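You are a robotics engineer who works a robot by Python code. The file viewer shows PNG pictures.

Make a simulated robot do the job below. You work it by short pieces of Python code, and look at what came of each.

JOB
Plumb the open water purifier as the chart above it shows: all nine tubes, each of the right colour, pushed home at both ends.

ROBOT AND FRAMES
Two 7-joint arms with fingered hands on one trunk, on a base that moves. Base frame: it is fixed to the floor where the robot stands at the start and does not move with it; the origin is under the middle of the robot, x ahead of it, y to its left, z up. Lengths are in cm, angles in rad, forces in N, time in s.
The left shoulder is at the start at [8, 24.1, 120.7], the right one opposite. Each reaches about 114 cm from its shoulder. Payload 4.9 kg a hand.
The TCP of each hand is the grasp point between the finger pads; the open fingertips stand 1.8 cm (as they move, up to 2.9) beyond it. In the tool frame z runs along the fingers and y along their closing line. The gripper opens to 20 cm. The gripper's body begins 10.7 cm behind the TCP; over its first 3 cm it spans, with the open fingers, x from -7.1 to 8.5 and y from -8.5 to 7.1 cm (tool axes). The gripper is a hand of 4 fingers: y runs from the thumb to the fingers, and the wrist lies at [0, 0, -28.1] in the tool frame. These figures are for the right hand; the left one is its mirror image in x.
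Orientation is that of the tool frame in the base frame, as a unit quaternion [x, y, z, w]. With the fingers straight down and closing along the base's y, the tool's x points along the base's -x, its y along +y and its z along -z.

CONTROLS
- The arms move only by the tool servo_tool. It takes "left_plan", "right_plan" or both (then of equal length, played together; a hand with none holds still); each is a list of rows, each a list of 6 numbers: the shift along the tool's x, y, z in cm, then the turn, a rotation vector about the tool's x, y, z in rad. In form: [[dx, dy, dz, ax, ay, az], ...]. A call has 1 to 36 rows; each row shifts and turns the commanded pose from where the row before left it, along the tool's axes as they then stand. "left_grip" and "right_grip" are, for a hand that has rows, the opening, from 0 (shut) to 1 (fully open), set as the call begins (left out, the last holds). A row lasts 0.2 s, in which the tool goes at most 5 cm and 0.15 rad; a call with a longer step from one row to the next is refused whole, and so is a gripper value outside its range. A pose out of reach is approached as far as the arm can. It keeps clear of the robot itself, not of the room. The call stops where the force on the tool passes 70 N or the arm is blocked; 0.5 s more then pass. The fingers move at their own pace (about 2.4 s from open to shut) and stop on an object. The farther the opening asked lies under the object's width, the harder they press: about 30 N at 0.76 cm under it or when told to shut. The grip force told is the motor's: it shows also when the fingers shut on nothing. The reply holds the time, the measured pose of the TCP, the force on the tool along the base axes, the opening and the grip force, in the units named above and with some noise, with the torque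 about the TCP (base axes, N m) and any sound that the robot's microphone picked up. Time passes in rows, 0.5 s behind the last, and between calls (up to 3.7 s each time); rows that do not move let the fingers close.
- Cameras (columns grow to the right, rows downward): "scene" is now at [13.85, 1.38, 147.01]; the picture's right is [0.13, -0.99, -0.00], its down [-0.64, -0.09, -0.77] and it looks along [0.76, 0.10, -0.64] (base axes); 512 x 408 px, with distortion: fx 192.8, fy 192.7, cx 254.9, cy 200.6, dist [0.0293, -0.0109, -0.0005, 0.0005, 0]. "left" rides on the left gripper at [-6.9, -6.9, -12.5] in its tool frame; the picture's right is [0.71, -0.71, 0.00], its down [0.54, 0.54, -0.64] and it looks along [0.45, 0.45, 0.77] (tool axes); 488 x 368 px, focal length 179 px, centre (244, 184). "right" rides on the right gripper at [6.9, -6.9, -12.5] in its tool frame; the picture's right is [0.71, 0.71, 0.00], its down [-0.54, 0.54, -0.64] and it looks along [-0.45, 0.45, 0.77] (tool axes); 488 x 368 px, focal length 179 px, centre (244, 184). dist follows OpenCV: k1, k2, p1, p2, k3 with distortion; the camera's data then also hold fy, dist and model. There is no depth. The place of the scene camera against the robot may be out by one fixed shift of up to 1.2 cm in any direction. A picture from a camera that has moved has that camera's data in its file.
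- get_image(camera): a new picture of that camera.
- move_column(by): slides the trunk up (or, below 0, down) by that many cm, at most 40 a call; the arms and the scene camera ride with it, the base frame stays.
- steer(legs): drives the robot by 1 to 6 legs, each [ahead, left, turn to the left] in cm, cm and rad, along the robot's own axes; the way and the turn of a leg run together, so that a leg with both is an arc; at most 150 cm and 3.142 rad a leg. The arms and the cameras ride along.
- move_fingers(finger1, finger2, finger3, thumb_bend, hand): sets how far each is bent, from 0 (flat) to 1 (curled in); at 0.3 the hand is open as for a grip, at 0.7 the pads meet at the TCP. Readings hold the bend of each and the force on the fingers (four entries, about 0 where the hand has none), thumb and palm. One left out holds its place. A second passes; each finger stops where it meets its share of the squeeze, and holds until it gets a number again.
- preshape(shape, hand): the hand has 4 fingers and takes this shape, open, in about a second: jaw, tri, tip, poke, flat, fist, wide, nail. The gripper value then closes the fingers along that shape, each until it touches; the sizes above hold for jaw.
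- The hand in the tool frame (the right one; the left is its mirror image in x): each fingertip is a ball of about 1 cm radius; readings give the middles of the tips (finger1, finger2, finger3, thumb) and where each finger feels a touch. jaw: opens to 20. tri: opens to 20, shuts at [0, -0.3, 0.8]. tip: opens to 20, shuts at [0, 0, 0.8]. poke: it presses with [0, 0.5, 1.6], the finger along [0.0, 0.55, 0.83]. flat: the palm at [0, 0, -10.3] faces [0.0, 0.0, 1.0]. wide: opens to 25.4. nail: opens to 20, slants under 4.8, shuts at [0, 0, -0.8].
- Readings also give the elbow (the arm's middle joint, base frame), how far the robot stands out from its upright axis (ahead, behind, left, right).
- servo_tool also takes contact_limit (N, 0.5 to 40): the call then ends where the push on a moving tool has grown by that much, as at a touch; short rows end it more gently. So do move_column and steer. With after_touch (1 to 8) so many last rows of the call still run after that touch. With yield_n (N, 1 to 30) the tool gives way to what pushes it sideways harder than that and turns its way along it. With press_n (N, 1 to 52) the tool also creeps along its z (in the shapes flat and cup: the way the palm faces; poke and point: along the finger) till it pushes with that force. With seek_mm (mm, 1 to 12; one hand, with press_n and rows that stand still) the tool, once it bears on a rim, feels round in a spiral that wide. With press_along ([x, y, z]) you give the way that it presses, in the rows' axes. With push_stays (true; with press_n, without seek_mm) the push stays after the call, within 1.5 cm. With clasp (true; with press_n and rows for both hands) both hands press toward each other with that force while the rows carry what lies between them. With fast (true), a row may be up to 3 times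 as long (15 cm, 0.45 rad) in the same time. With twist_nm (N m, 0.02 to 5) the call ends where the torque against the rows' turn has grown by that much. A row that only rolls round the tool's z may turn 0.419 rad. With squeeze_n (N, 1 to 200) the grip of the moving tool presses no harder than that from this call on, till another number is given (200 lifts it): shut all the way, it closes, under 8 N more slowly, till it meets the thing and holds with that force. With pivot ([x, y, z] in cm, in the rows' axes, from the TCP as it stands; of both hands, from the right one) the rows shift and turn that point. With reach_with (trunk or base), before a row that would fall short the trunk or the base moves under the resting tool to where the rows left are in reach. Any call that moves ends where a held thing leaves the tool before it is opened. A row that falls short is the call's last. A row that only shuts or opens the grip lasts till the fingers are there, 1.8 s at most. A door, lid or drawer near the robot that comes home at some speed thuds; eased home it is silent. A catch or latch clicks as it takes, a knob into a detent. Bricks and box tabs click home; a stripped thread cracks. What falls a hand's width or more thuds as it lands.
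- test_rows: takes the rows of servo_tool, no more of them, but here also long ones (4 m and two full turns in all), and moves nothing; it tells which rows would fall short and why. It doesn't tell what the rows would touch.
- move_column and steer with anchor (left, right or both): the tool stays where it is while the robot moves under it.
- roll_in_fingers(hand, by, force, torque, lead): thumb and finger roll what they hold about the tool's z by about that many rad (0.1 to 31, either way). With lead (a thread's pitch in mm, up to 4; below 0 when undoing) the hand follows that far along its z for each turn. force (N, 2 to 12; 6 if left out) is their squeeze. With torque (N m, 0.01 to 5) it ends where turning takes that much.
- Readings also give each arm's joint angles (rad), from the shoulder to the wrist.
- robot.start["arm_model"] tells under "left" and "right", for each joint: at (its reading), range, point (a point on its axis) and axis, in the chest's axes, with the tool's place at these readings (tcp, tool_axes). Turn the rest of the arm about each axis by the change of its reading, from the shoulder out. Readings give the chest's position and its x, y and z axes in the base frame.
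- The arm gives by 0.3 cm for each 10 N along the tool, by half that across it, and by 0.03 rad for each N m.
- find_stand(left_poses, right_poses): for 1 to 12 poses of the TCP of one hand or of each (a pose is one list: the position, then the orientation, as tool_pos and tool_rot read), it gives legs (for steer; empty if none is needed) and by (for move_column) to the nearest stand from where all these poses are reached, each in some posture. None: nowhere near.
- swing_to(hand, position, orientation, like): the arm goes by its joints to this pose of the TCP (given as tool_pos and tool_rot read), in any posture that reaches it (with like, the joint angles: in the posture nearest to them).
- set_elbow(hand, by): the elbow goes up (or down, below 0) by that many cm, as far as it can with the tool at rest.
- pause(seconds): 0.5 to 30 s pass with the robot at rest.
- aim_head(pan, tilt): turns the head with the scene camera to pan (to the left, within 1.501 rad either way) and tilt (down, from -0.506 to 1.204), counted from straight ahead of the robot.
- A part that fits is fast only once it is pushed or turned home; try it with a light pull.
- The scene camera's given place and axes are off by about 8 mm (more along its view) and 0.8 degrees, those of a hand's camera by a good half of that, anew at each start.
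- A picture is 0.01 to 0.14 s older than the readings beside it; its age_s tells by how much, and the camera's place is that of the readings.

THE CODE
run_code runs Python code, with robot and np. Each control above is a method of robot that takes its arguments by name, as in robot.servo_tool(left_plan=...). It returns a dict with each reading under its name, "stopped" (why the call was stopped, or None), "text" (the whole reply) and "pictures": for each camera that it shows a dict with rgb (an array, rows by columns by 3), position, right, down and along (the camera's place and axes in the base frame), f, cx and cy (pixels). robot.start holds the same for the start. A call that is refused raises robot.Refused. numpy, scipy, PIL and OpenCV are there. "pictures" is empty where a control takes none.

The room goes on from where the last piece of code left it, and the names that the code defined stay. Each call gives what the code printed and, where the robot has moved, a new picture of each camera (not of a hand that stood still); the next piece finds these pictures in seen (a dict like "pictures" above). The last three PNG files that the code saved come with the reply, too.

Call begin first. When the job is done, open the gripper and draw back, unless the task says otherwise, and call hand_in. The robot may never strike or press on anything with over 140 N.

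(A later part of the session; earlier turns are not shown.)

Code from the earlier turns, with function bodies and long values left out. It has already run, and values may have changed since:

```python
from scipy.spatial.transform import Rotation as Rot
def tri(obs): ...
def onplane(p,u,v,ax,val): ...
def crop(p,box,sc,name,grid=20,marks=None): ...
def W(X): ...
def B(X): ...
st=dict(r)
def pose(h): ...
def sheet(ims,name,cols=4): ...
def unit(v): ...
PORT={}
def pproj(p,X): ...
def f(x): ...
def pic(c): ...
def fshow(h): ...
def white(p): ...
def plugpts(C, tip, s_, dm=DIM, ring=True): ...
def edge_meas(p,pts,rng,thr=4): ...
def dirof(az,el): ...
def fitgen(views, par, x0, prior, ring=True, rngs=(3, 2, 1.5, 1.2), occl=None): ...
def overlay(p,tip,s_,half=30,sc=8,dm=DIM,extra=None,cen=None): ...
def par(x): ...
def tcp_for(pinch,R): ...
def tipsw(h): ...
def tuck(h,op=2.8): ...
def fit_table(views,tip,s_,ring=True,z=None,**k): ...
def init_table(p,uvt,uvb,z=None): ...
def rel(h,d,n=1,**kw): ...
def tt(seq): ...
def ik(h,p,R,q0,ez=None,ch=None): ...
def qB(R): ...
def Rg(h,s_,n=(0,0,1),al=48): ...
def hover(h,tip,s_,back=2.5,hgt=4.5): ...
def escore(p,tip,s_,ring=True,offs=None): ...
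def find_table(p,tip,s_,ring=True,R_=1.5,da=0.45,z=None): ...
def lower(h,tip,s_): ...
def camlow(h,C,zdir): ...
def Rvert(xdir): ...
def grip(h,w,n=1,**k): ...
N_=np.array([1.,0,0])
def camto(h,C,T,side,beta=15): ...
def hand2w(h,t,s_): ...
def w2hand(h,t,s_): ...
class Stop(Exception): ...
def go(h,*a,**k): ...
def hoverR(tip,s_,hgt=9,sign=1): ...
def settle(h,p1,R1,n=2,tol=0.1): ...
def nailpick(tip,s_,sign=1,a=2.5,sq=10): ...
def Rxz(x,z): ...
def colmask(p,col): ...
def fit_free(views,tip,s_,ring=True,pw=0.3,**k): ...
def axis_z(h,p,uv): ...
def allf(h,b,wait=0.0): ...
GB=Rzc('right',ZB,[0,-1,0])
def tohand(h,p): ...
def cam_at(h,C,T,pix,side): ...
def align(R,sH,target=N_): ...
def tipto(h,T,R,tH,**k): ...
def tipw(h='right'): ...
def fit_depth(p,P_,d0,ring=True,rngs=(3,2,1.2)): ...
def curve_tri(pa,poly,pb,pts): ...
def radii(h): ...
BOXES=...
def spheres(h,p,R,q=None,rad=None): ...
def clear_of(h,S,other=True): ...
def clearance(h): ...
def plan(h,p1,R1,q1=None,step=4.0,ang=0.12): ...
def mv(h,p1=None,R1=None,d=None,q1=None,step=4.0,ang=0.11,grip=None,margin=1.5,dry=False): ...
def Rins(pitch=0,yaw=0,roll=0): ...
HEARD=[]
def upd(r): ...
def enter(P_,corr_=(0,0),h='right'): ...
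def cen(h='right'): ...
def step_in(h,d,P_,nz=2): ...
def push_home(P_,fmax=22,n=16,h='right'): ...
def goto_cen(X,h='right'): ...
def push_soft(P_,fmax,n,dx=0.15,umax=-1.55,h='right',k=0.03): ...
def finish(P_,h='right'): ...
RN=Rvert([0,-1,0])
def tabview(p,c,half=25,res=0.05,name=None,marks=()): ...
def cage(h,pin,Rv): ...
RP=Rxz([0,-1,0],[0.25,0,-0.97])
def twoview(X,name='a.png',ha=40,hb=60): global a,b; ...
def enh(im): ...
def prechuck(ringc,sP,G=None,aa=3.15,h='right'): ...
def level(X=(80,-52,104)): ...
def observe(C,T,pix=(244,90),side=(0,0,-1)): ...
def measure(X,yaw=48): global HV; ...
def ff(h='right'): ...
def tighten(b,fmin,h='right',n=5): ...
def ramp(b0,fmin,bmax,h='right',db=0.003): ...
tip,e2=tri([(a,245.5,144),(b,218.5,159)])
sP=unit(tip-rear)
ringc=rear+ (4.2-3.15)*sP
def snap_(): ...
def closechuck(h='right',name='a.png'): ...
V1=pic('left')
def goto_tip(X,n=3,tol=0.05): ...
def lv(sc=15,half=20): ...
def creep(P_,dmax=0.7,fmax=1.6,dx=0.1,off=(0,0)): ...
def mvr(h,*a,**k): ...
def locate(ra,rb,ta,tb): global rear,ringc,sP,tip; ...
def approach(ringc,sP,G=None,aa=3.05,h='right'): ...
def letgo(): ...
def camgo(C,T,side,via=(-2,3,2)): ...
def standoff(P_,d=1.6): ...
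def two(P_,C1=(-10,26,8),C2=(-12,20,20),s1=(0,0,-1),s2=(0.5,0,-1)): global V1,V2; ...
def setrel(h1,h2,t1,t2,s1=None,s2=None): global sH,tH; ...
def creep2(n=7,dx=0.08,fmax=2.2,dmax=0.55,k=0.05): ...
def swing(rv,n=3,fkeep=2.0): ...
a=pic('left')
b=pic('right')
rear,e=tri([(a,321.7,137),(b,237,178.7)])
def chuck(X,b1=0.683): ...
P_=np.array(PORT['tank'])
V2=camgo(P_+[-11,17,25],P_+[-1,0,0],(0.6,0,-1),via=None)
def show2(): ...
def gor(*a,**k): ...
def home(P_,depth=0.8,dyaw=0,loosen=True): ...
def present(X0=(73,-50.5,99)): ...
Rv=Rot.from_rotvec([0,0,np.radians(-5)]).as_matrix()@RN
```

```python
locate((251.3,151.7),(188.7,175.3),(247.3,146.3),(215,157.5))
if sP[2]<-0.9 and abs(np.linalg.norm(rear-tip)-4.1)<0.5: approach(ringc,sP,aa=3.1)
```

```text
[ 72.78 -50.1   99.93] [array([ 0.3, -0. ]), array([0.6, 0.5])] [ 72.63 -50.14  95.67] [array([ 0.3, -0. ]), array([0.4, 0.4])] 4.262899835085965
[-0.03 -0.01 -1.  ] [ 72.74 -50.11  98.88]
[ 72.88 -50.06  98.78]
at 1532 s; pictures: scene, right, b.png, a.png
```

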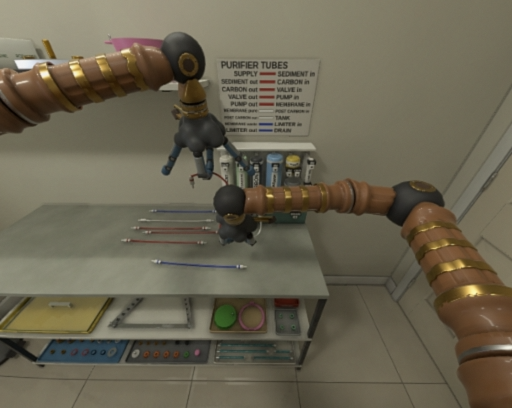

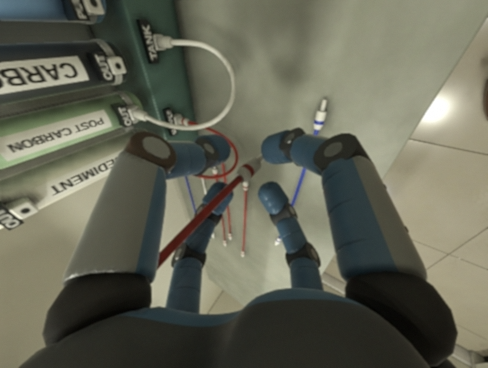

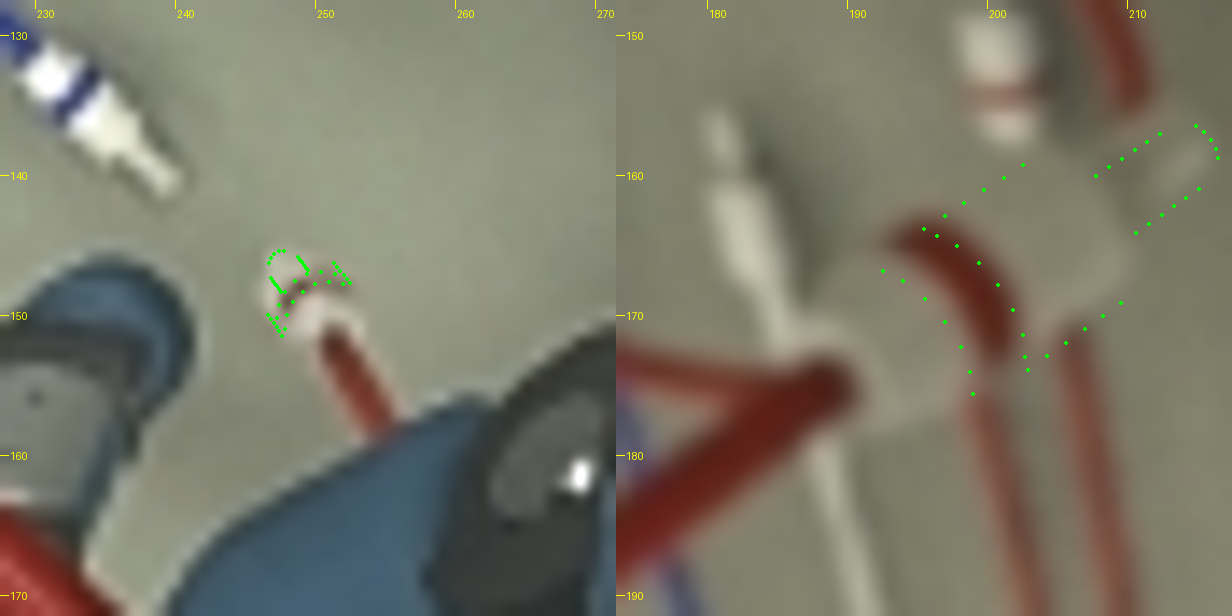

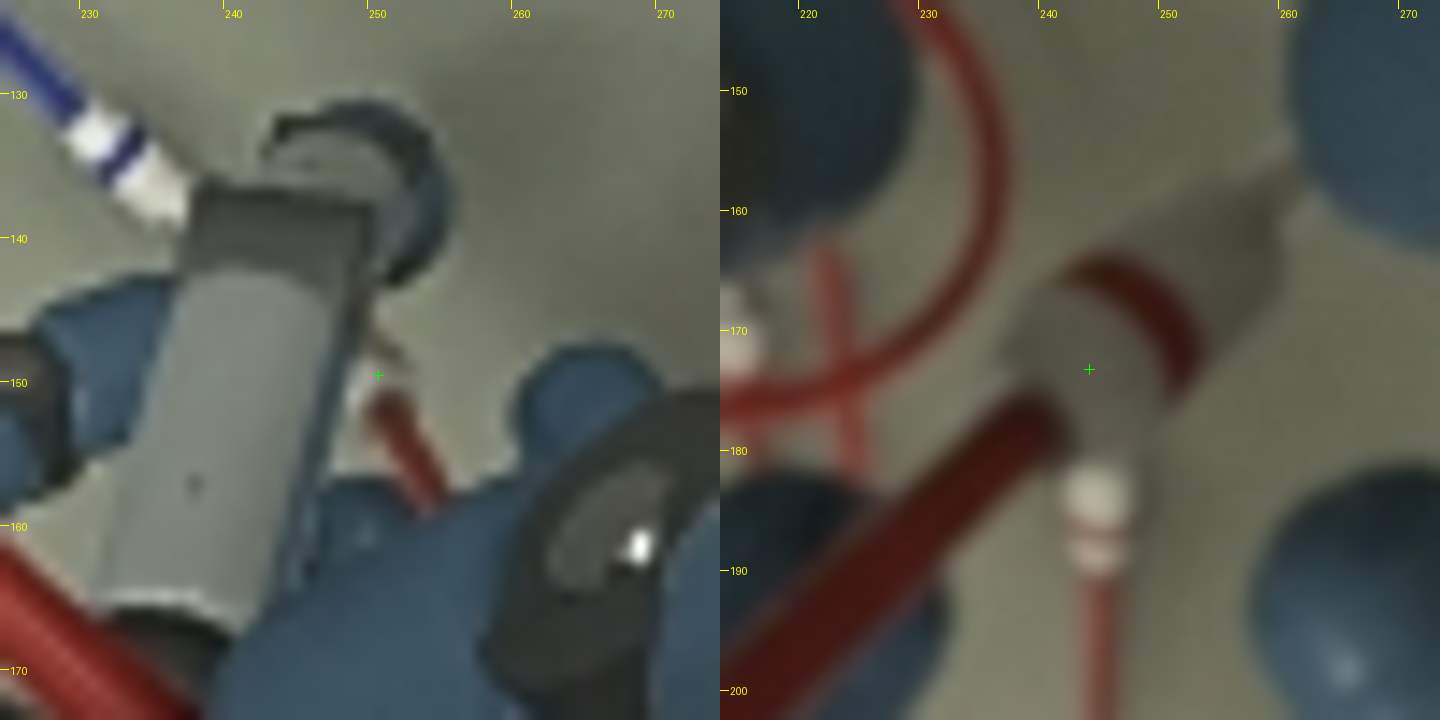

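```python
rear,e=tri([(a,251.5,152.2),(b,239.3,178)]); X=rear+1.12*sP; print(rear,e,X-cen())
chuck(X)
```

```text
[ 72.7  -50.23  99.79] [array([ 0.2, -0.1]), array([0.4, 0.3])] [-0.22 -0.19 -0.1 ]
[4.4 4.6 5.7 4.6] [1.54 1.54 1.53 1.44] [[0.85, 0.0, 0.96], [0.02, 0.67, 0.99], [-0.68, -0.03, 0.58], [0.01, -0.72, 0.61]]
[4.4 4.5 5.6 4.5] [1.54 1.54 1.53 1.44] [[0.79, 0.02, 0.91], [0.01, 0.68, 1.03], [-0.82, -0.15, 0.58], [-0.02, -0.69, 0.58]]
at 1540 s; pictures: scene, right, a.png
```

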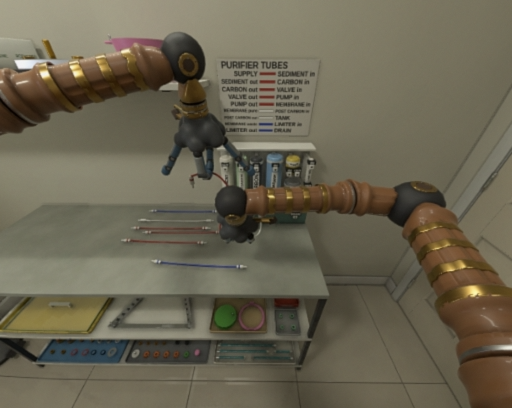

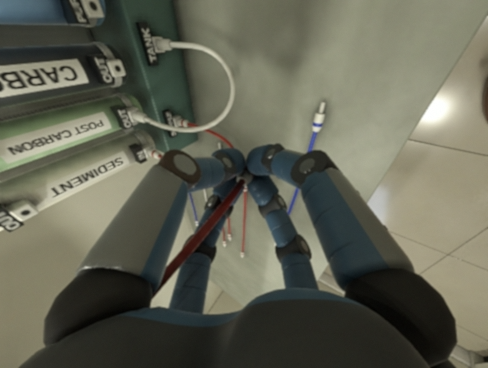

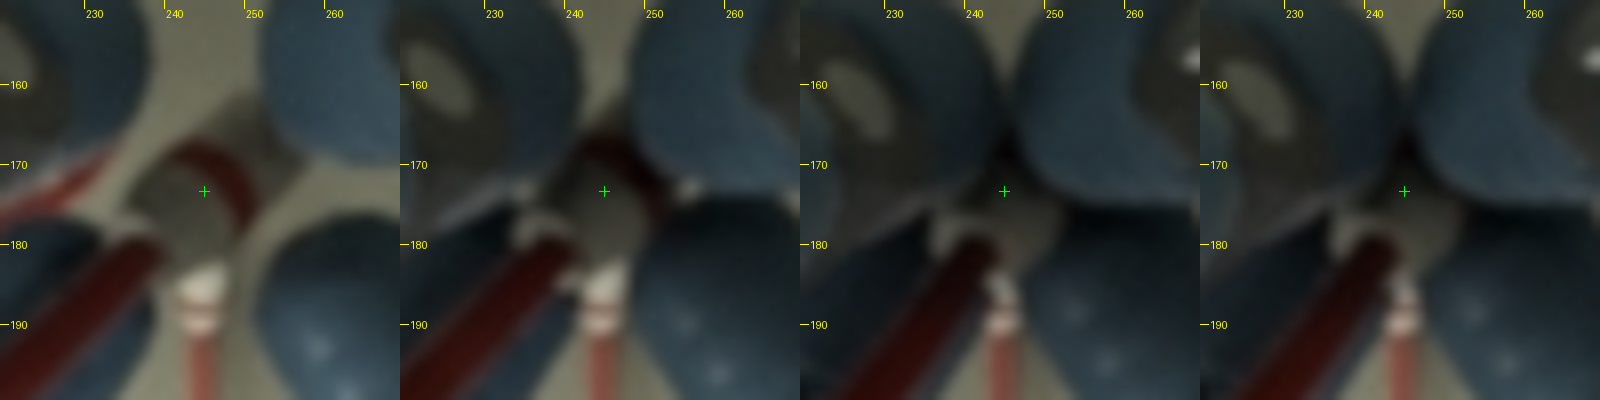

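```python
DONE=[('supply','sed_in'),('pc_out','tank')]
def loopcurve(n1,n2):
    A=np.array(PORT[n1])+[-2.8,0,0]; Bq=np.array(PORT[n2])+[-2.8,0,0]; ch=np.linalg.norm(A-Bq); t=np.linspace(0,1,30)[:,None]
    for k in np.arange(20,2,-0.5):
        c=(1-t)**3*A+3*(1-t)**2*t*(A+[-k,0,-0.22*k])+3*(1-t)*t*t*(Bq+[-k,0,-0.22*k])+t**3*Bq
        if np.linalg.norm(np.diff(c,axis=0),axis=1).sum()<33.6: break
    return np.concatenate([c,np.linspace(A,A+[2.8,0,0],4),np.linspace(Bq,Bq+[2.8,0,0],4)])
def tubepts(): return np.concatenate([loopcurve(*d) for d in DONE])
def pickview(P_,elevs,minclear=2.2):
    TP=tubepts(); out=[]; T=P_+[-1,0,0]
    for el in elevs:
      for off in (20,24,28,33):
        for D in (26,29,32,36,41):
          for sx in (0,0.4,0.8,1.5):
            e=np.radians(el); o=np.radians(off); C=P_+D*np.array([-np.sin(o),np.cos(o)*np.cos(e),np.cos(o)*np.sin(e)])
            side=np.array([sx,0,0])+np.array([0,np.sin(e),-np.cos(e)])
            pL,RL=cam_at('left',C,T,(244,90),side); S=spheres('left',pL,RL); cl=clear_of('left',S)
            if min(cl.values())<minclear: continue
            dh=min(np.linalg.norm(TP-(pL+RL@[0,0,z]),axis=1).min()-r for z,r in((0.8,2.5),(-3,5),(-7,7),(-12,7)))
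            if dh<0.5: continue
            los=9
            for Tq in (P_,P_+[-2.3,0,0]):
                d=unit(C-Tq); w=TP-Tq; s=w@d; m=s>0; los=min(los,(np.linalg.norm(w-s[:,None]*d,axis=1))[m].min() if m.any() else 9)
            out.append((D*0.1+abs(off-22)*0.05+sx*0.2+max(0,2.5-los)*2+list(elevs).index(el)*0.12,el,off,D,sx,round(los,1),C,side))
    out.sort(key=lambda x:x[0])
    for o in out[:12]:
        pL,RL=cam_at('left',o[6],T,(244,90),o[7])
        try: plan('left',pL,RL,None,4.0,0.11)
        except Stop: continue
        print('view',o[1:6],pL); return o[6],o[7]
    raise Stop('no view')
def camto2(C,side,T):
    pL,RL=cam_at('left',C,T,(244,90),side); p,R=pose('left')
    try: mv('left',pL,RL,step=2.5)
    except Stop as e:
        if 'refused' not in str(e): raise
        mv('left',p+[-3,4,3],R,step=2); mv('left',pL+[-4,6,4],RL,step=2.5); mv('left',pL,RL,step=2)
    upd(robot.pause(seconds=0.5)); return pic('left')
def two(P_,e1=(10,5,15,0,20,-5,-10),e2=(55,50,60,45,65,70)):
    global V1,V2,VIEWS
    c1=pickview(P_,e1); V1=camto2(*c1,P_+[-1,0,0]); c2=pickview(P_,e2); V2=camto2(*c2,P_+[-1,0,0]); VIEWS=(c1,c2); show2()
letgo(); level((78,-64,110))
P_=np.array(PORT['v_in']); tH=np.array([0.45,0.45,3.85]); sH=unit(tH-[0,0,0.85]); GA_=Rins(0,0,0)
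standoff(P_)
import time; t0=time.time()
pickview(P_,(10,5,15,0,20,-5,-10)); pickview(P_,(55,50,60,45,65,70)); print(time.time()-t0)
```

```text
[0.68, 0.68, 0.68, 0.68] [[1.5, 0.01, 0.76], [-0.02, 1.54, 0.85], [-1.53, -0.04, 0.63], [-0.12, -1.44, 0.85]] [4.4, 4.7, 5.5, 0.0, 4.7, 0.1] 0.64 {'right_touch': [[0.76, 0.01, 0.99], [-0.01, 0.73, 1.0], [-0.69, -0.05, 0.59], [-0.02, -0.67, 0.64]]}
[0.68, 0.68, 0.69, 0.68] [[1.5, 0.01, 0.76], [-0.02, 1.54, 0.85], [-1.4, 0.0, 0.69], [-0.12, -1.44, 0.85]] [4.6, 4.4, 5.2, 0.1, 4.6, 0.1] 0.61 {'right_touch': [[0.82, 0.0, 0.95], [0.03, 0.74, 0.97], [-0.67, -0.1, 0.58], [0.0, -0.7, 0.69]]}
[-1.59  0.1   0.02] [4.5 4.3 5.2 4.4]
view (10, 24, 26, 0.4, 9) [ 90.32 -62.81 118.24]
view (55, 20, 26, 0, 9) [ 93.26 -70.56 123.05]
1.6793839931488037
at 1566 s; pictures: scene, right, left
```

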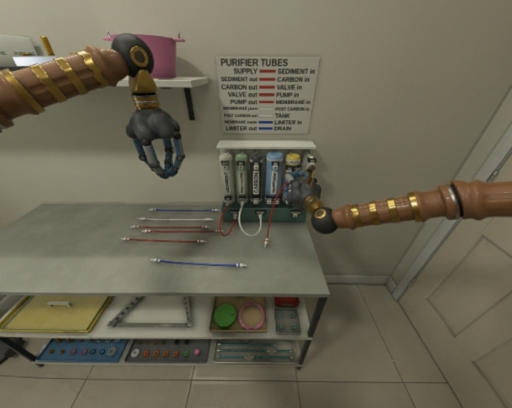

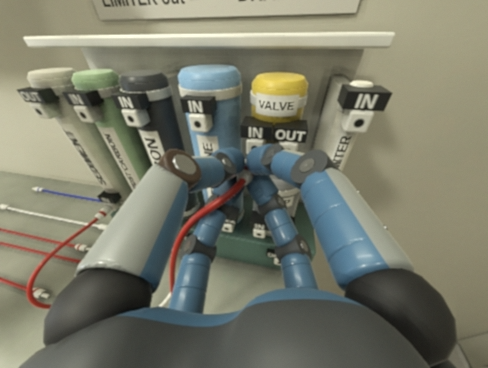

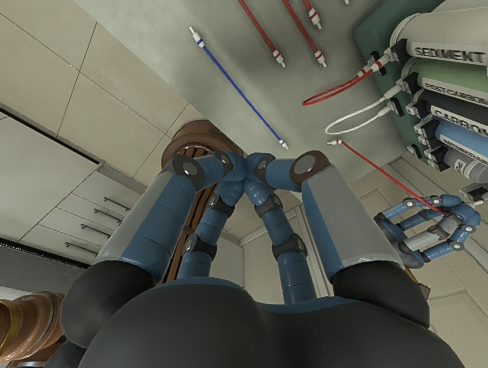

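```python
print(BOXES)
two(P_)
```

```text
{'table': ([59, -83.5, 0], [120, 80, 79.97]), 'shelf': ([94, -40, 139.5], [120, 70, 170]), 'pur': ([97.7, -82, 80], [120, -38.5, 118.5]), 'wall': ([115, -200, 0], [200, 200, 300])}
view (10, 24, 26, 0.4, 9) [ 90.32 -62.81 118.24]
view (55, 20, 26, 0, 9) [ 93.26 -70.56 123.05]
[0.68, 0.68, 0.69, 0.68] [[1.5, 0.01, 0.76], [-0.03, 1.31, 0.8], [-1.43, -0.1, 0.68], [-0.12, -1.44, 0.85]] [4.7, 4.4, 5.0, 0.0, 4.4, 0.0] 0.61 {'right_touch': [[0.68, 0.0, 0.92], [0.08, 0.69, 0.91], [-0.75, -0.12, 0.61], [0.02, -0.67, 0.67]]}
at 1575 s; pictures: scene, left, a.png
```

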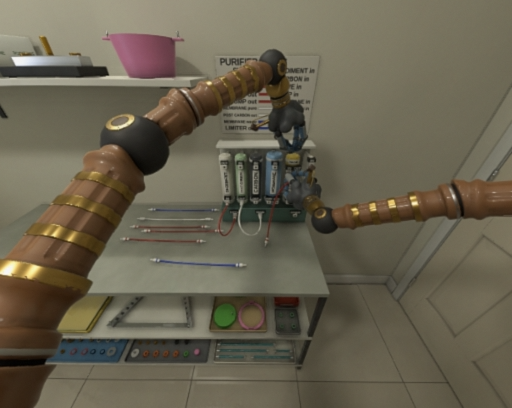

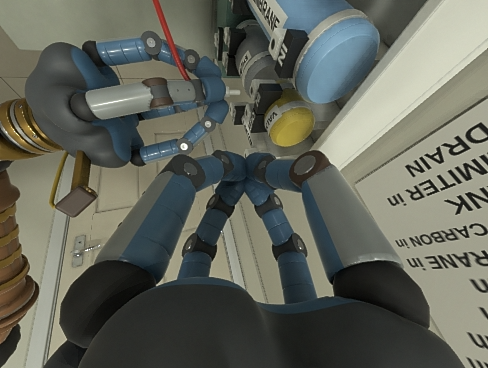

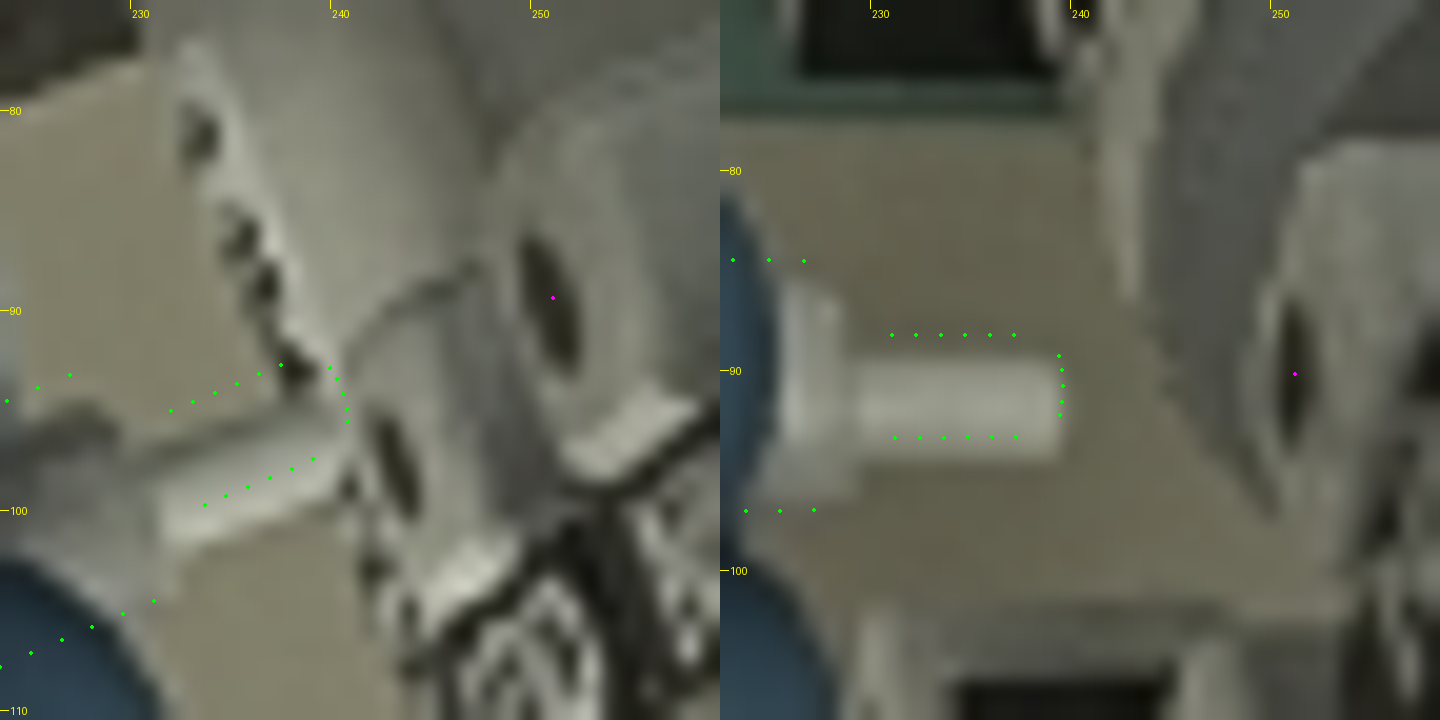

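```python
def setrel(h1,h2,t1,t2,s1=None,s2=None):
    global tH,sH
    H_,e=tri([(V1,*h1),(V2,*h2)]); T_,e2=tri([(V1,*t1),(V2,*t2)]); print('hole',H_-P_,e,'tip-hole',T_-H_,e2,'model',tipw()-P_)
    p,R=pose('right'); tH=R.T@(P_+T_-H_-p); sH=unit(tH-np.array([0,0,0.85]))
    if s1 is not None:
        S_,e3=tri([(V1,*s1),(V2,*s2)]); print('dir',unit(T_-S_),e3,'by centre',R@sH); sH=unit(sH+R.T@unit(T_-S_))
    print(tH,sH,R@sH)
def square(maxdeg=12,pitchmin=None):
    p,R=pose('right'); s=R@sH; rv=np.cross(s,[1,0,0]); n=np.linalg.norm(rv)
    if n>np.radians(2.5):
        rv=rv/n*min(np.arcsin(n),np.radians(maxdeg))
        if pitchmin is not None: rv[1]=max(rv[1],pitchmin)
        Rn=Rot.from_rotvec(rv).as_matrix()@R; mvr('right',P_+[-1.2,0,0]-Rn@tH,Rn,step=0.5,ang=0.04,margin=0.3)
def go_in():
    goto_tip(P_+[-0.5,0,0],n=2); upd(robot.pause(seconds=0.5)); i0=lv(sc=12)
    d,F=creep(P_,dmax=-0.15,fmax=1.5)
    if F[0]>-1.5: d,F=creep2(9,dx=0.09,fmax=1.7,dmax=0.5)
    sheet([i0,lv(sc=12),snap_()],'a.png',3)
setrel((251,89.8),(251.2,90.3),(239.8,96.3),(238.8,91.9),(230.7,99.3),(228.3,91.7))
square(); go_in()
```

```text
hole [-0.03  0.01  0.04] [array([ 0.1, -0. ]), array([-0.1,  0. ])] tip-hole [-1.73 -0.08  0.19] [array([ 0.1, -0. ]), array([-0.1,  0. ])] model [-1.66 -0.05  0.03]
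dir [1.   0.02 0.07] [array([-0.1,  0.1]), array([ 0.1, -0. ])] by centre [ 1.   -0.01  0.05]
[0.57 0.35 3.78] [0.19 0.1  0.98] [1.   0.   0.06]
tip [-0.56  0.01 -0.11]
[-0.27  0.    0.16] [-0.14 -0.18 -0.4 ] [4.8 4.3 5.1 4.5]
[-0.19 -0.02  0.05] [0.03 0.2  0.09] [4.9 4.3 5.  4.4]
[-0.15 -0.02 -0.01] [ 0.14  0.23 -0.21] [4.8 4.3 5.1 4.4]
[-0.15 -0.03 -0.01] [ 0.4   0.06 -0.08] [4.8 4.4 5.2 4.4]
[ 0.14 -0.08 -0.08] [-0.18  0.27  0.14] [4.7 4.  5.2 4.4]
[ 0.15 -0.08 -0.1 ] [0.15 0.6  0.14] [4.6 4.  5.2 4.5]
[ 0.18  0.08 -0.01] [-0.45 -0.06  0.02] [5.1 4.  5.3 4.4]
[ 0.18  0.08 -0.01] [-0.54 -0.15  0.18] [5.2 4.1 5.3 4.5]
[0.39 0.01 0.03] [-2.51  0.09  0.46] [5.3 4.2 5.5 4.7]
at 1586 s; pictures: scene, right, a.png
```

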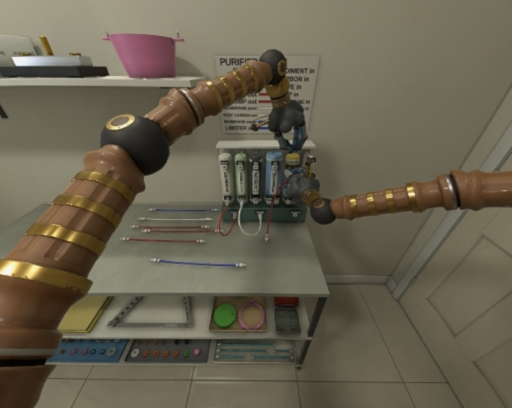

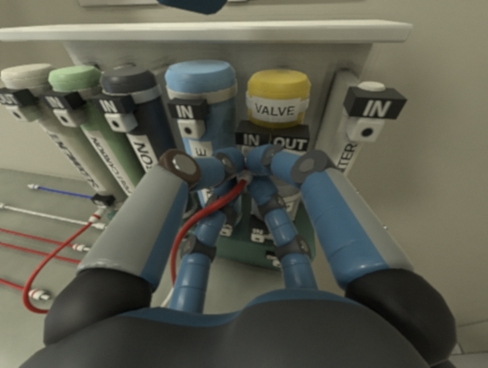

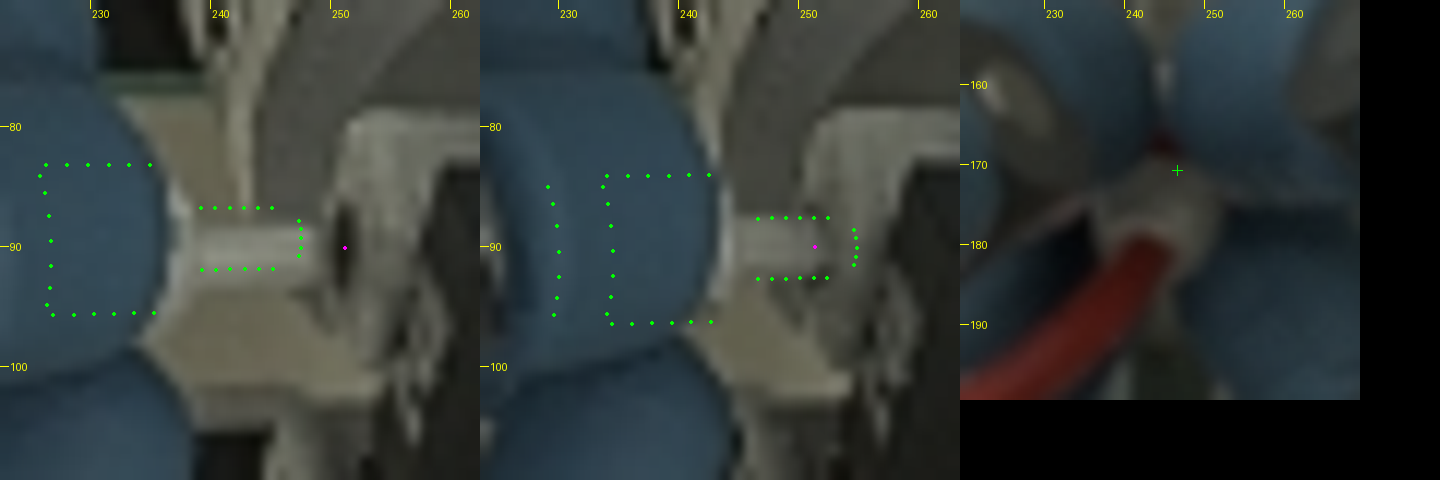

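```python
def deepen():
    HEARD.clear()
    d,F=creep2(7,dx=0.09,fmax=4.2,dmax=0.75)
    if d[0]<0.7:
        allf('right',0.692,0.5); print(ff(),radii('right'),tipw()-P_)
        d,F=creep2(4,dx=0.1,fmax=6,dmax=0.8)
    return d[0]
dd=deepen(); lv(sc=10).save('c.png')
if dd>0.6: ok=home(P_,min(dd,0.85))
```

```text
[0.39 0.02 0.03] [-2.54 -0.38  0.39] [5.5 4.2 5.4 4.8]
[ 0.6   0.06 -0.08] [-1.57  0.23 -0.23] [0.6 0.7 1.2 1.4]
[ 0.76  0.19 -0.14] [-0.86  0.04 -0.44] [2.5 2.2 3.2 2.1]
[4.2 6.8 0.1 0.1] [1.27 1.77 1.33 1.01] [-0.2   0.22  0.1 ] []
[-3.15 -0.01  0.09] [-0.34  0.14 -0.17] [4.2, 6.8, 0.1, 0.0]
[-2.88 -0.02  0.07] [0.26 0.04 0.1 ] [4.3, 6.8, 0.0, 0.0]
[-2.9  -0.06  0.17] [-1.44 -0.25  0.09] [4.1, 7.0, 0.0, 0.0]
[-2.63 -0.03  0.13] [-1.97 -0.06  0.16] [3.9, 7.5, 0.1, 0.1]
[-2.52 -0.1   0.15] [-4.08 -0.65 -0.28] [4.0, 7.7, 0.0, 0.0]
[-2.48 -0.01  0.09] [-5.9  -0.98  0.  ] [4.2, 7.8, 0.1, 0.0]
[-2.4  -0.05  0.16] [-8.86 -0.98  0.22] [4.8, 8.0, 0.1, 0.0]
[-2.24 -0.17  0.32] [-10.19  -0.74  -0.41] [5.4, 7.6, 8.3, 0.0]
[-2.24  0.05  0.11] [-10.52  -1.22   0.07] [5.4, 7.8, 8.5, 0.1]
[-1.81 -0.17  0.27] [-7.64 -0.41  0.13] [5.1, 6.7, 8.1, 0.0]
[]
at 1606 s; pictures: scene, right, c.png, a.png
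```

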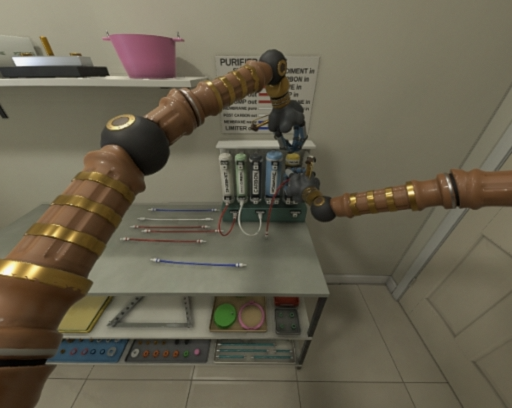

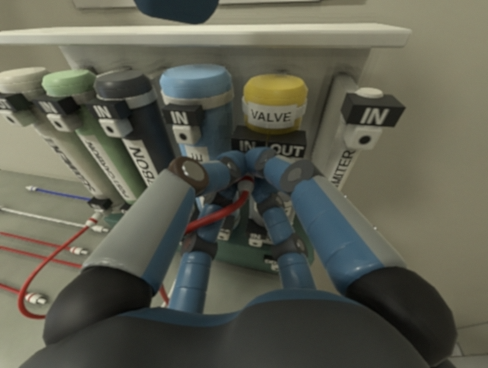

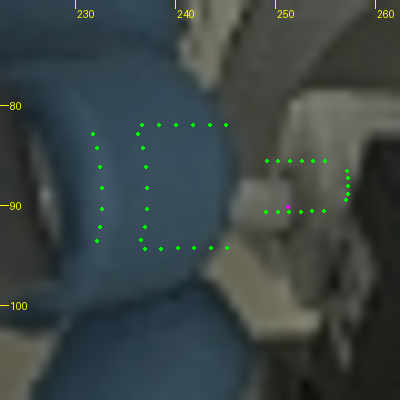

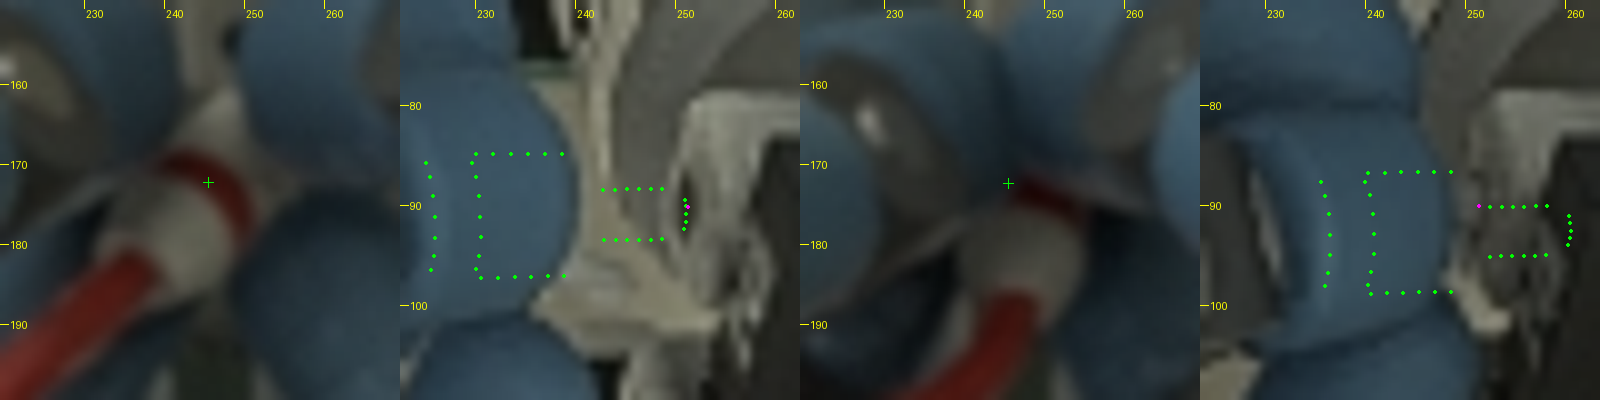

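```python
F,r=step_in('right',[-0.2,0,0],P_,3)
V1=camto2(*VIEWS[0],P_+[-1,0,0])
i0=crop(V1,(215,65,275,125),12,None,grid=10,marks=pproj(V1,P_)); sheet([i0,snap_()],'a.png',2); fshow('right')
```

```text
[-1.85 -0.15  0.26] [-4.02  0.06  1.42] [5.0, 6.5, 7.8, 0.0]
[0.68, 0.65, 0.68, 0.7] [[1.16, -0.01, 1.14], [-0.04, 1.77, 1.34], [-1.21, -0.54, 0.85], [-0.02, -1.01, 0.84]] [5.2, 7.1, 7.6, 0.1, 0.0, 0.0] 0.08 {'right_touch': [[0.51, 0.15, 1.2], [-0.1, 0.97, 1.22], [-0.65, -0.47, 0.92], None]}
at 1610 s; pictures: scene, left, a.png
```

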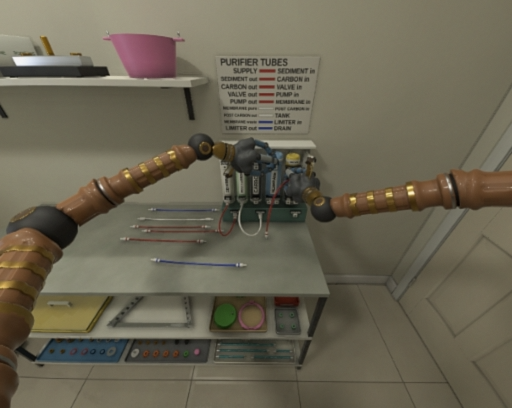

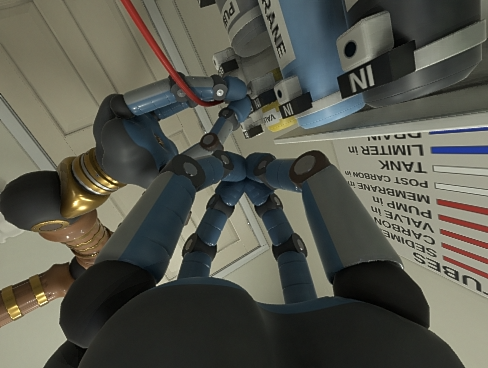

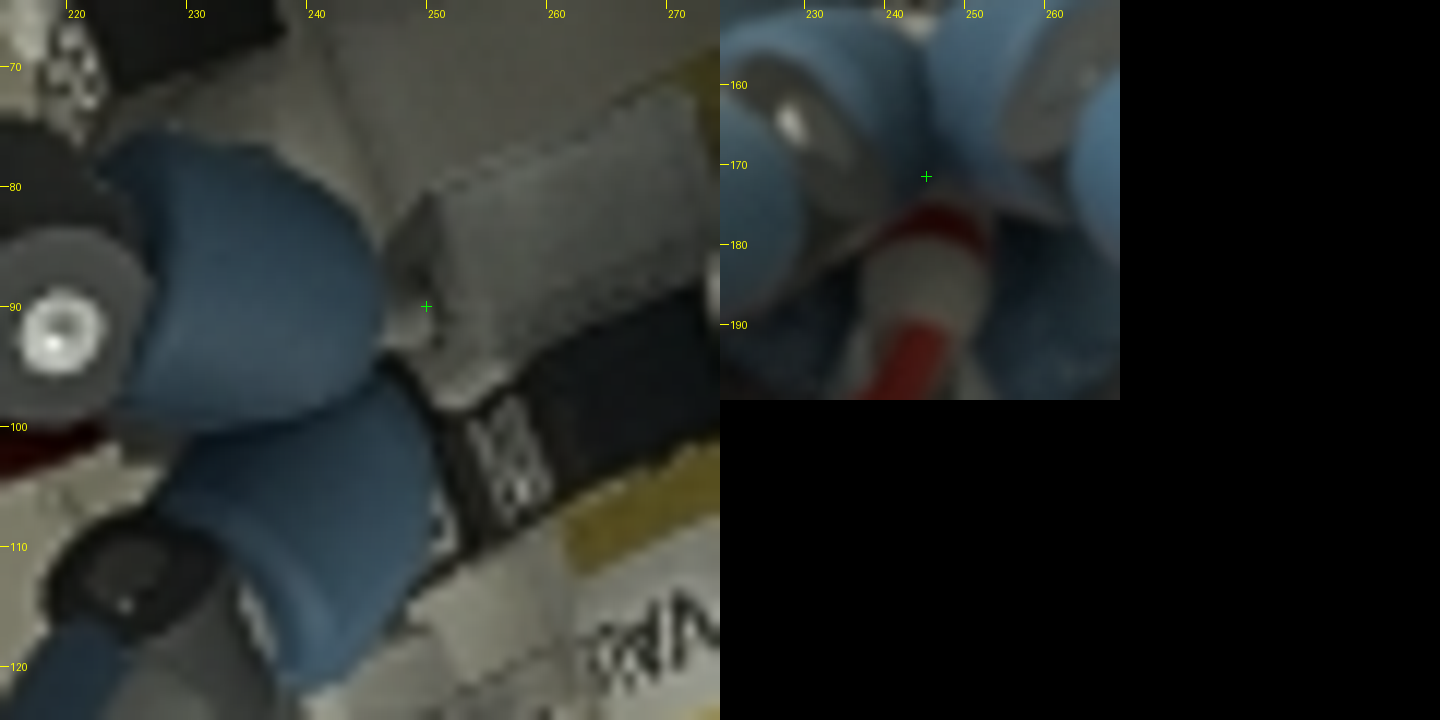

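```python
rel('right',[-0.75,0,0],3); upd(robot.pause(seconds=0.5)); fshow('right')
V1=pic('left'); V2=camto2(*VIEWS[1],P_+[-1,0,0])
tH=np.array([0.2,0.2,2.75]); show2(); snap_().save('b.png')
```

```text
[0.68, 0.65, 0.68, 0.7] [[1.16, -0.01, 1.14], [-0.04, 1.77, 1.34], [-1.21, -0.54, 0.85], [-0.02, -1.01, 0.84]] [4.1, 6.5, 7.0, 0.0, 0.0, 0.0] 0.09 {'right_touch': [[0.43, 0.24, 1.22], [-0.1, 1.06, 1.21], [-0.69, -0.34, 0.89], None]}
[0.68, 0.65, 0.68, 0.7] [[1.16, -0.01, 1.14], [-0.04, 1.77, 1.34], [-1.21, -0.54, 0.85], [-0.02, -1.01, 0.84]] [4.0, 6.5, 7.2, 0.0, 0.1, 0.0] 0.09 {'right_touch': [[0.48, 0.26, 1.17], [-0.07, 1.1, 1.22], [-0.65, -0.39, 0.9], None]}
at 1615 s; pictures: scene, right, left, a.png, b.png
```

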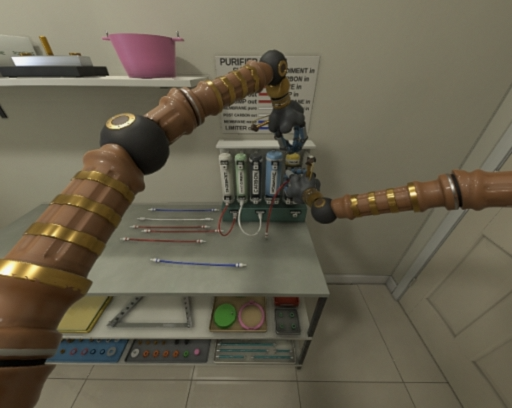

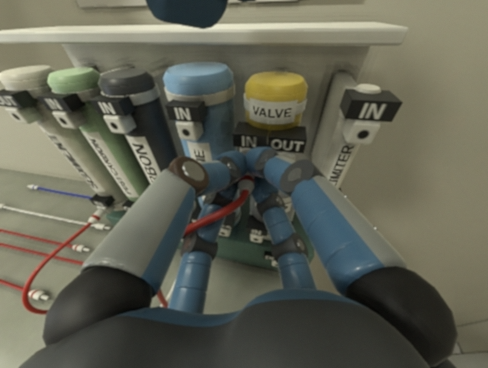

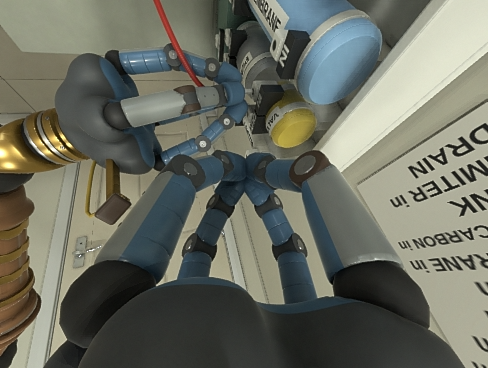

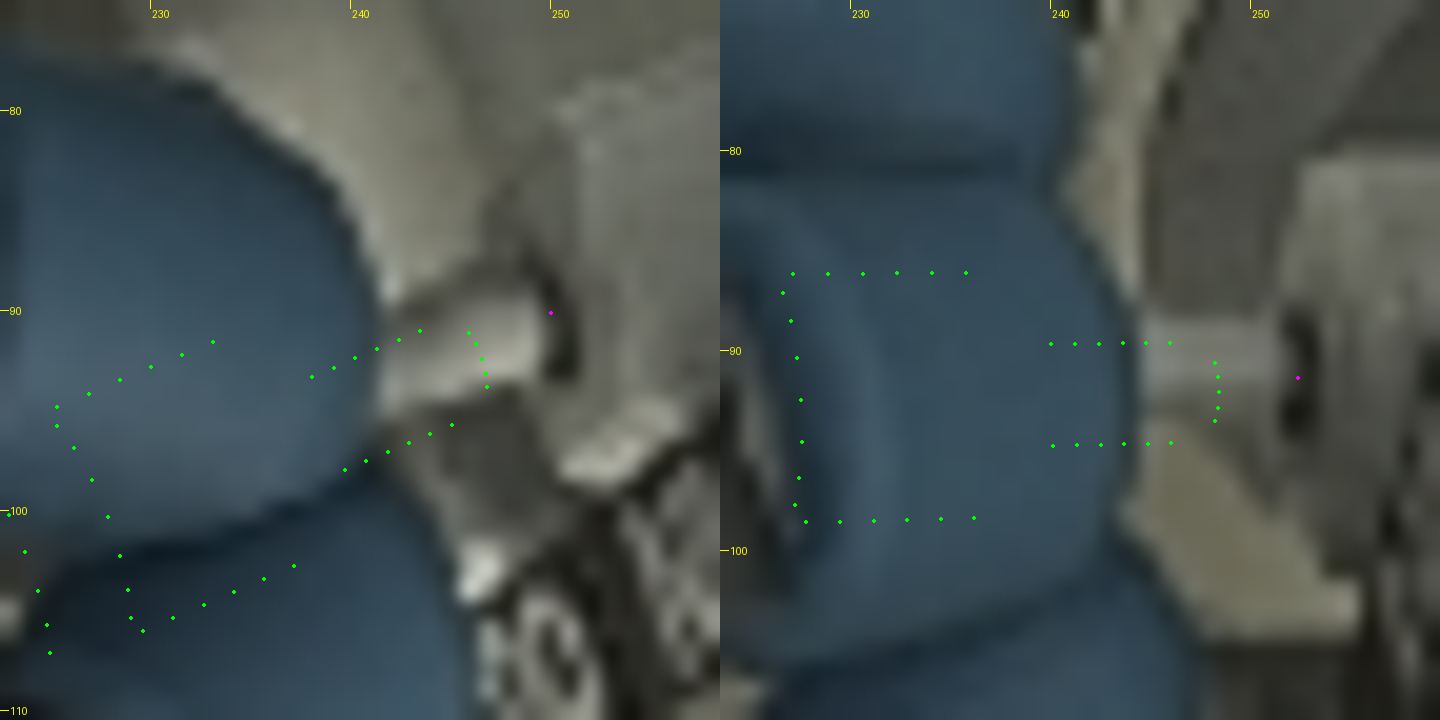

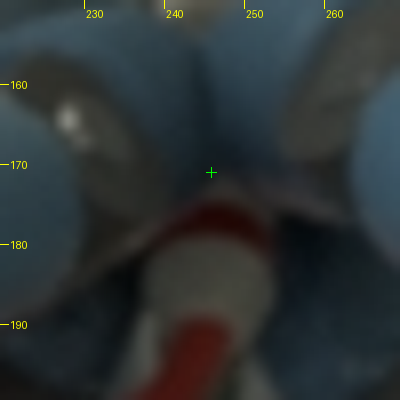

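```python
setrel((250,90.3),(252.4,91.3),(248.3,90.6),(250.6,91)); print(cen()-P_)
d,F=creep2(12,dx=0.1,fmax=6.5,dmax=0.95,k=0.04); print(cen()-P_)
sheet([lv(sc=12),snap_()],'a.png',2)
```

```text
hole [-0.02  0.03  0.02] [array([ 0.1, -0. ]), array([-0.1,  0. ])] tip-hole [-0.24  0.01 -0.04] [array([ 0.1, -0. ]), array([-0.1,  0. ])] model [-0.65 -0.03  0.09]
[0.16 0.3  3.16] [0.07 0.13 0.99] [ 0.99  0.07 -0.11]
[-2.56 -0.16  0.21]
[-0.21  0.   -0.07] [-0.04  0.03  0.04] [3.9 6.5 7.1 0.1]
[-0.09  0.02 -0.02] [-0.04  0.15  0.01] [4.1 6.5 7.  0. ]
[ 0.06 -0.05 -0.05] [ 0.08  0.26 -0.11] [4.1 6.5 7.1 0. ]
[ 0.08 -0.06 -0.07] [0.24 0.27 0.14] [4.  6.3 7.  0.1]
[ 0.09  0.03 -0.17] [-1.72  0.43  0.53] [4.2 6.2 7.5 0. ]
[ 0.1   0.03 -0.18] [-2.83  0.51  0.48] [4.5 6.2 7.5 0. ]
[ 0.2  -0.1  -0.08] [-4.26  0.15  0.64] [4.7 6.1 7.6 0. ]
[ 0.25 -0.08 -0.05] [-5.81 -0.64  0.21] [4.8 6.5 7.6 0. ]
[ 0.22 -0.01 -0.05] [-7.38 -0.54  0.62] [5.  6.6 8.  0. ]
[-2.1  -0.18  0.2 ]
at 1623 s; pictures: scene, right, a.png
```

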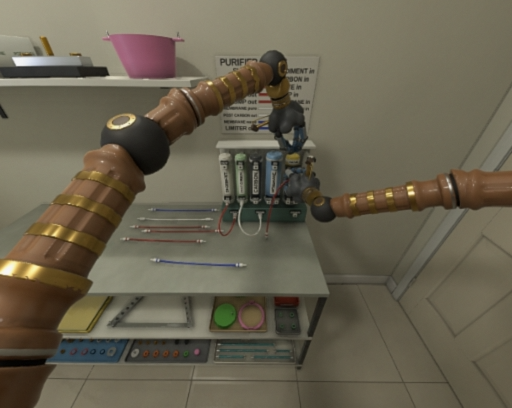

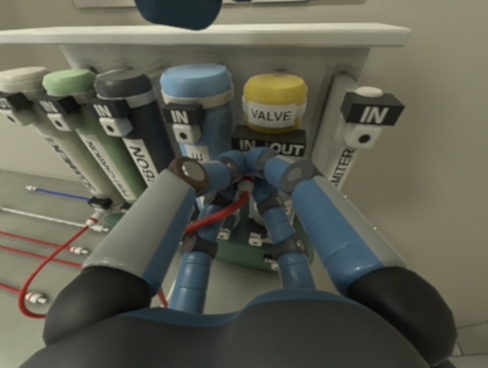

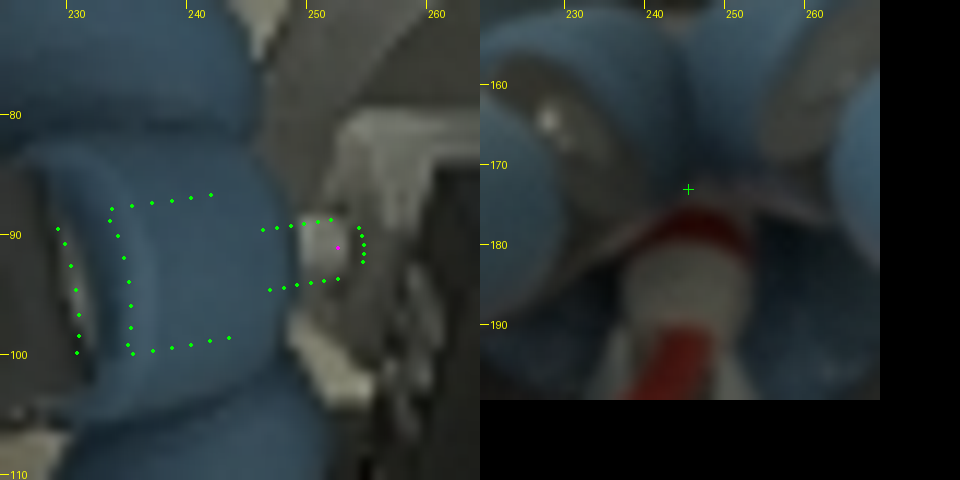

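```python
def dir_from_rear(uv,T=None):
    p=pic('right'); T=tipw() if T is None else T
    o=p['position']; X=onplane(p,uv[0],uv[1],2,T[2]) if False else None
    d=unit(np.array([p['right'],p['down'],p['along']]).T@np.array([(uv[0]-p['cx'])/p['f'],(uv[1]-p['cy'])/p['f'],1]))
    w=T-o; bq=w@d; disc=bq*bq-(w@w-4.2**2); s=bq-np.sqrt(max(disc,0)); return unit(T-(o+s*d))
F,r=step_in('right',[-0.25,0,0],P_,3)
sd=dir_from_rear((244.3,191.5),P_+[0.15,0,0]); print(sd, pose('right')[1][:,2])
```

```text
[-2.15 -0.17  0.21] [-3.    0.08  1.09] [4.5, 6.2, 7.8, 0.1]
[0.99 0.09 0.09] [ 0.98  0.21 -0.06]
at 1624 s; pictures: scene
```

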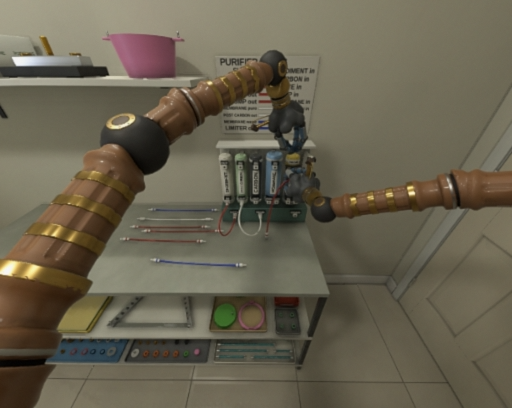

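```python
F=swing(np.cross(sd,[1,0,0])*1.1,3,fkeep=3.0)
d,F=creep2(9,dx=0.1,fmax=6.5,dmax=0.95,k=0.04); print(cen()-P_)
sheet([lv(sc=12),snap_()],'a.png',2)
```

```text
sw [ 0.33  0.02 -0.07] [-1.98 -0.06  0.25] [-1.99 -0.18 -0.43] [4.1 6.8 7.7 0. ]
[-1.98 -0.05  0.25] [-2.74  0.06 -0.1 ] [4.1, 6.8, 7.7, 0.0]
sw [ 0.43 -0.12 -0.09] [-1.88 -0.13  0.3 ] [-2.77 -0.06  0.36] [4.7 6.7 7.6 0. ]
sw [ 0.21 -0.02 -0.02] [-2.08  0.05  0.45] [-2.82 -0.46 -0.16] [4.5 7.1 7.4 0.1]
[ 0.48 -0.03  0.05] [-4.23 -0.54  0.31] [4.6 7.  7.6 0.1]
[ 0.54  0.04 -0.02] [-3.12  0.26 -0.1 ] [4.4 6.8 7.8 0. ]
[ 0.66  0.05 -0.04] [-3.14  0.38 -0.38] [4.3 6.7 7.8 0. ]
[ 0.7   0.06 -0.04] [-5.48  0.06  0.34] [4.5 6.8 7.9 0. ]
[ 0.72  0.06 -0.04] [-5.52  0.31  0.34] [4.4 6.9 7.8 0. ]
[ 0.82 -0.09 -0.05] [-6.81 -0.03  0.47] [6.1 7.  8.  0. ]
[-1.47 -0.01  0.42]
at 1633 s; pictures: scene, right, a.png
```

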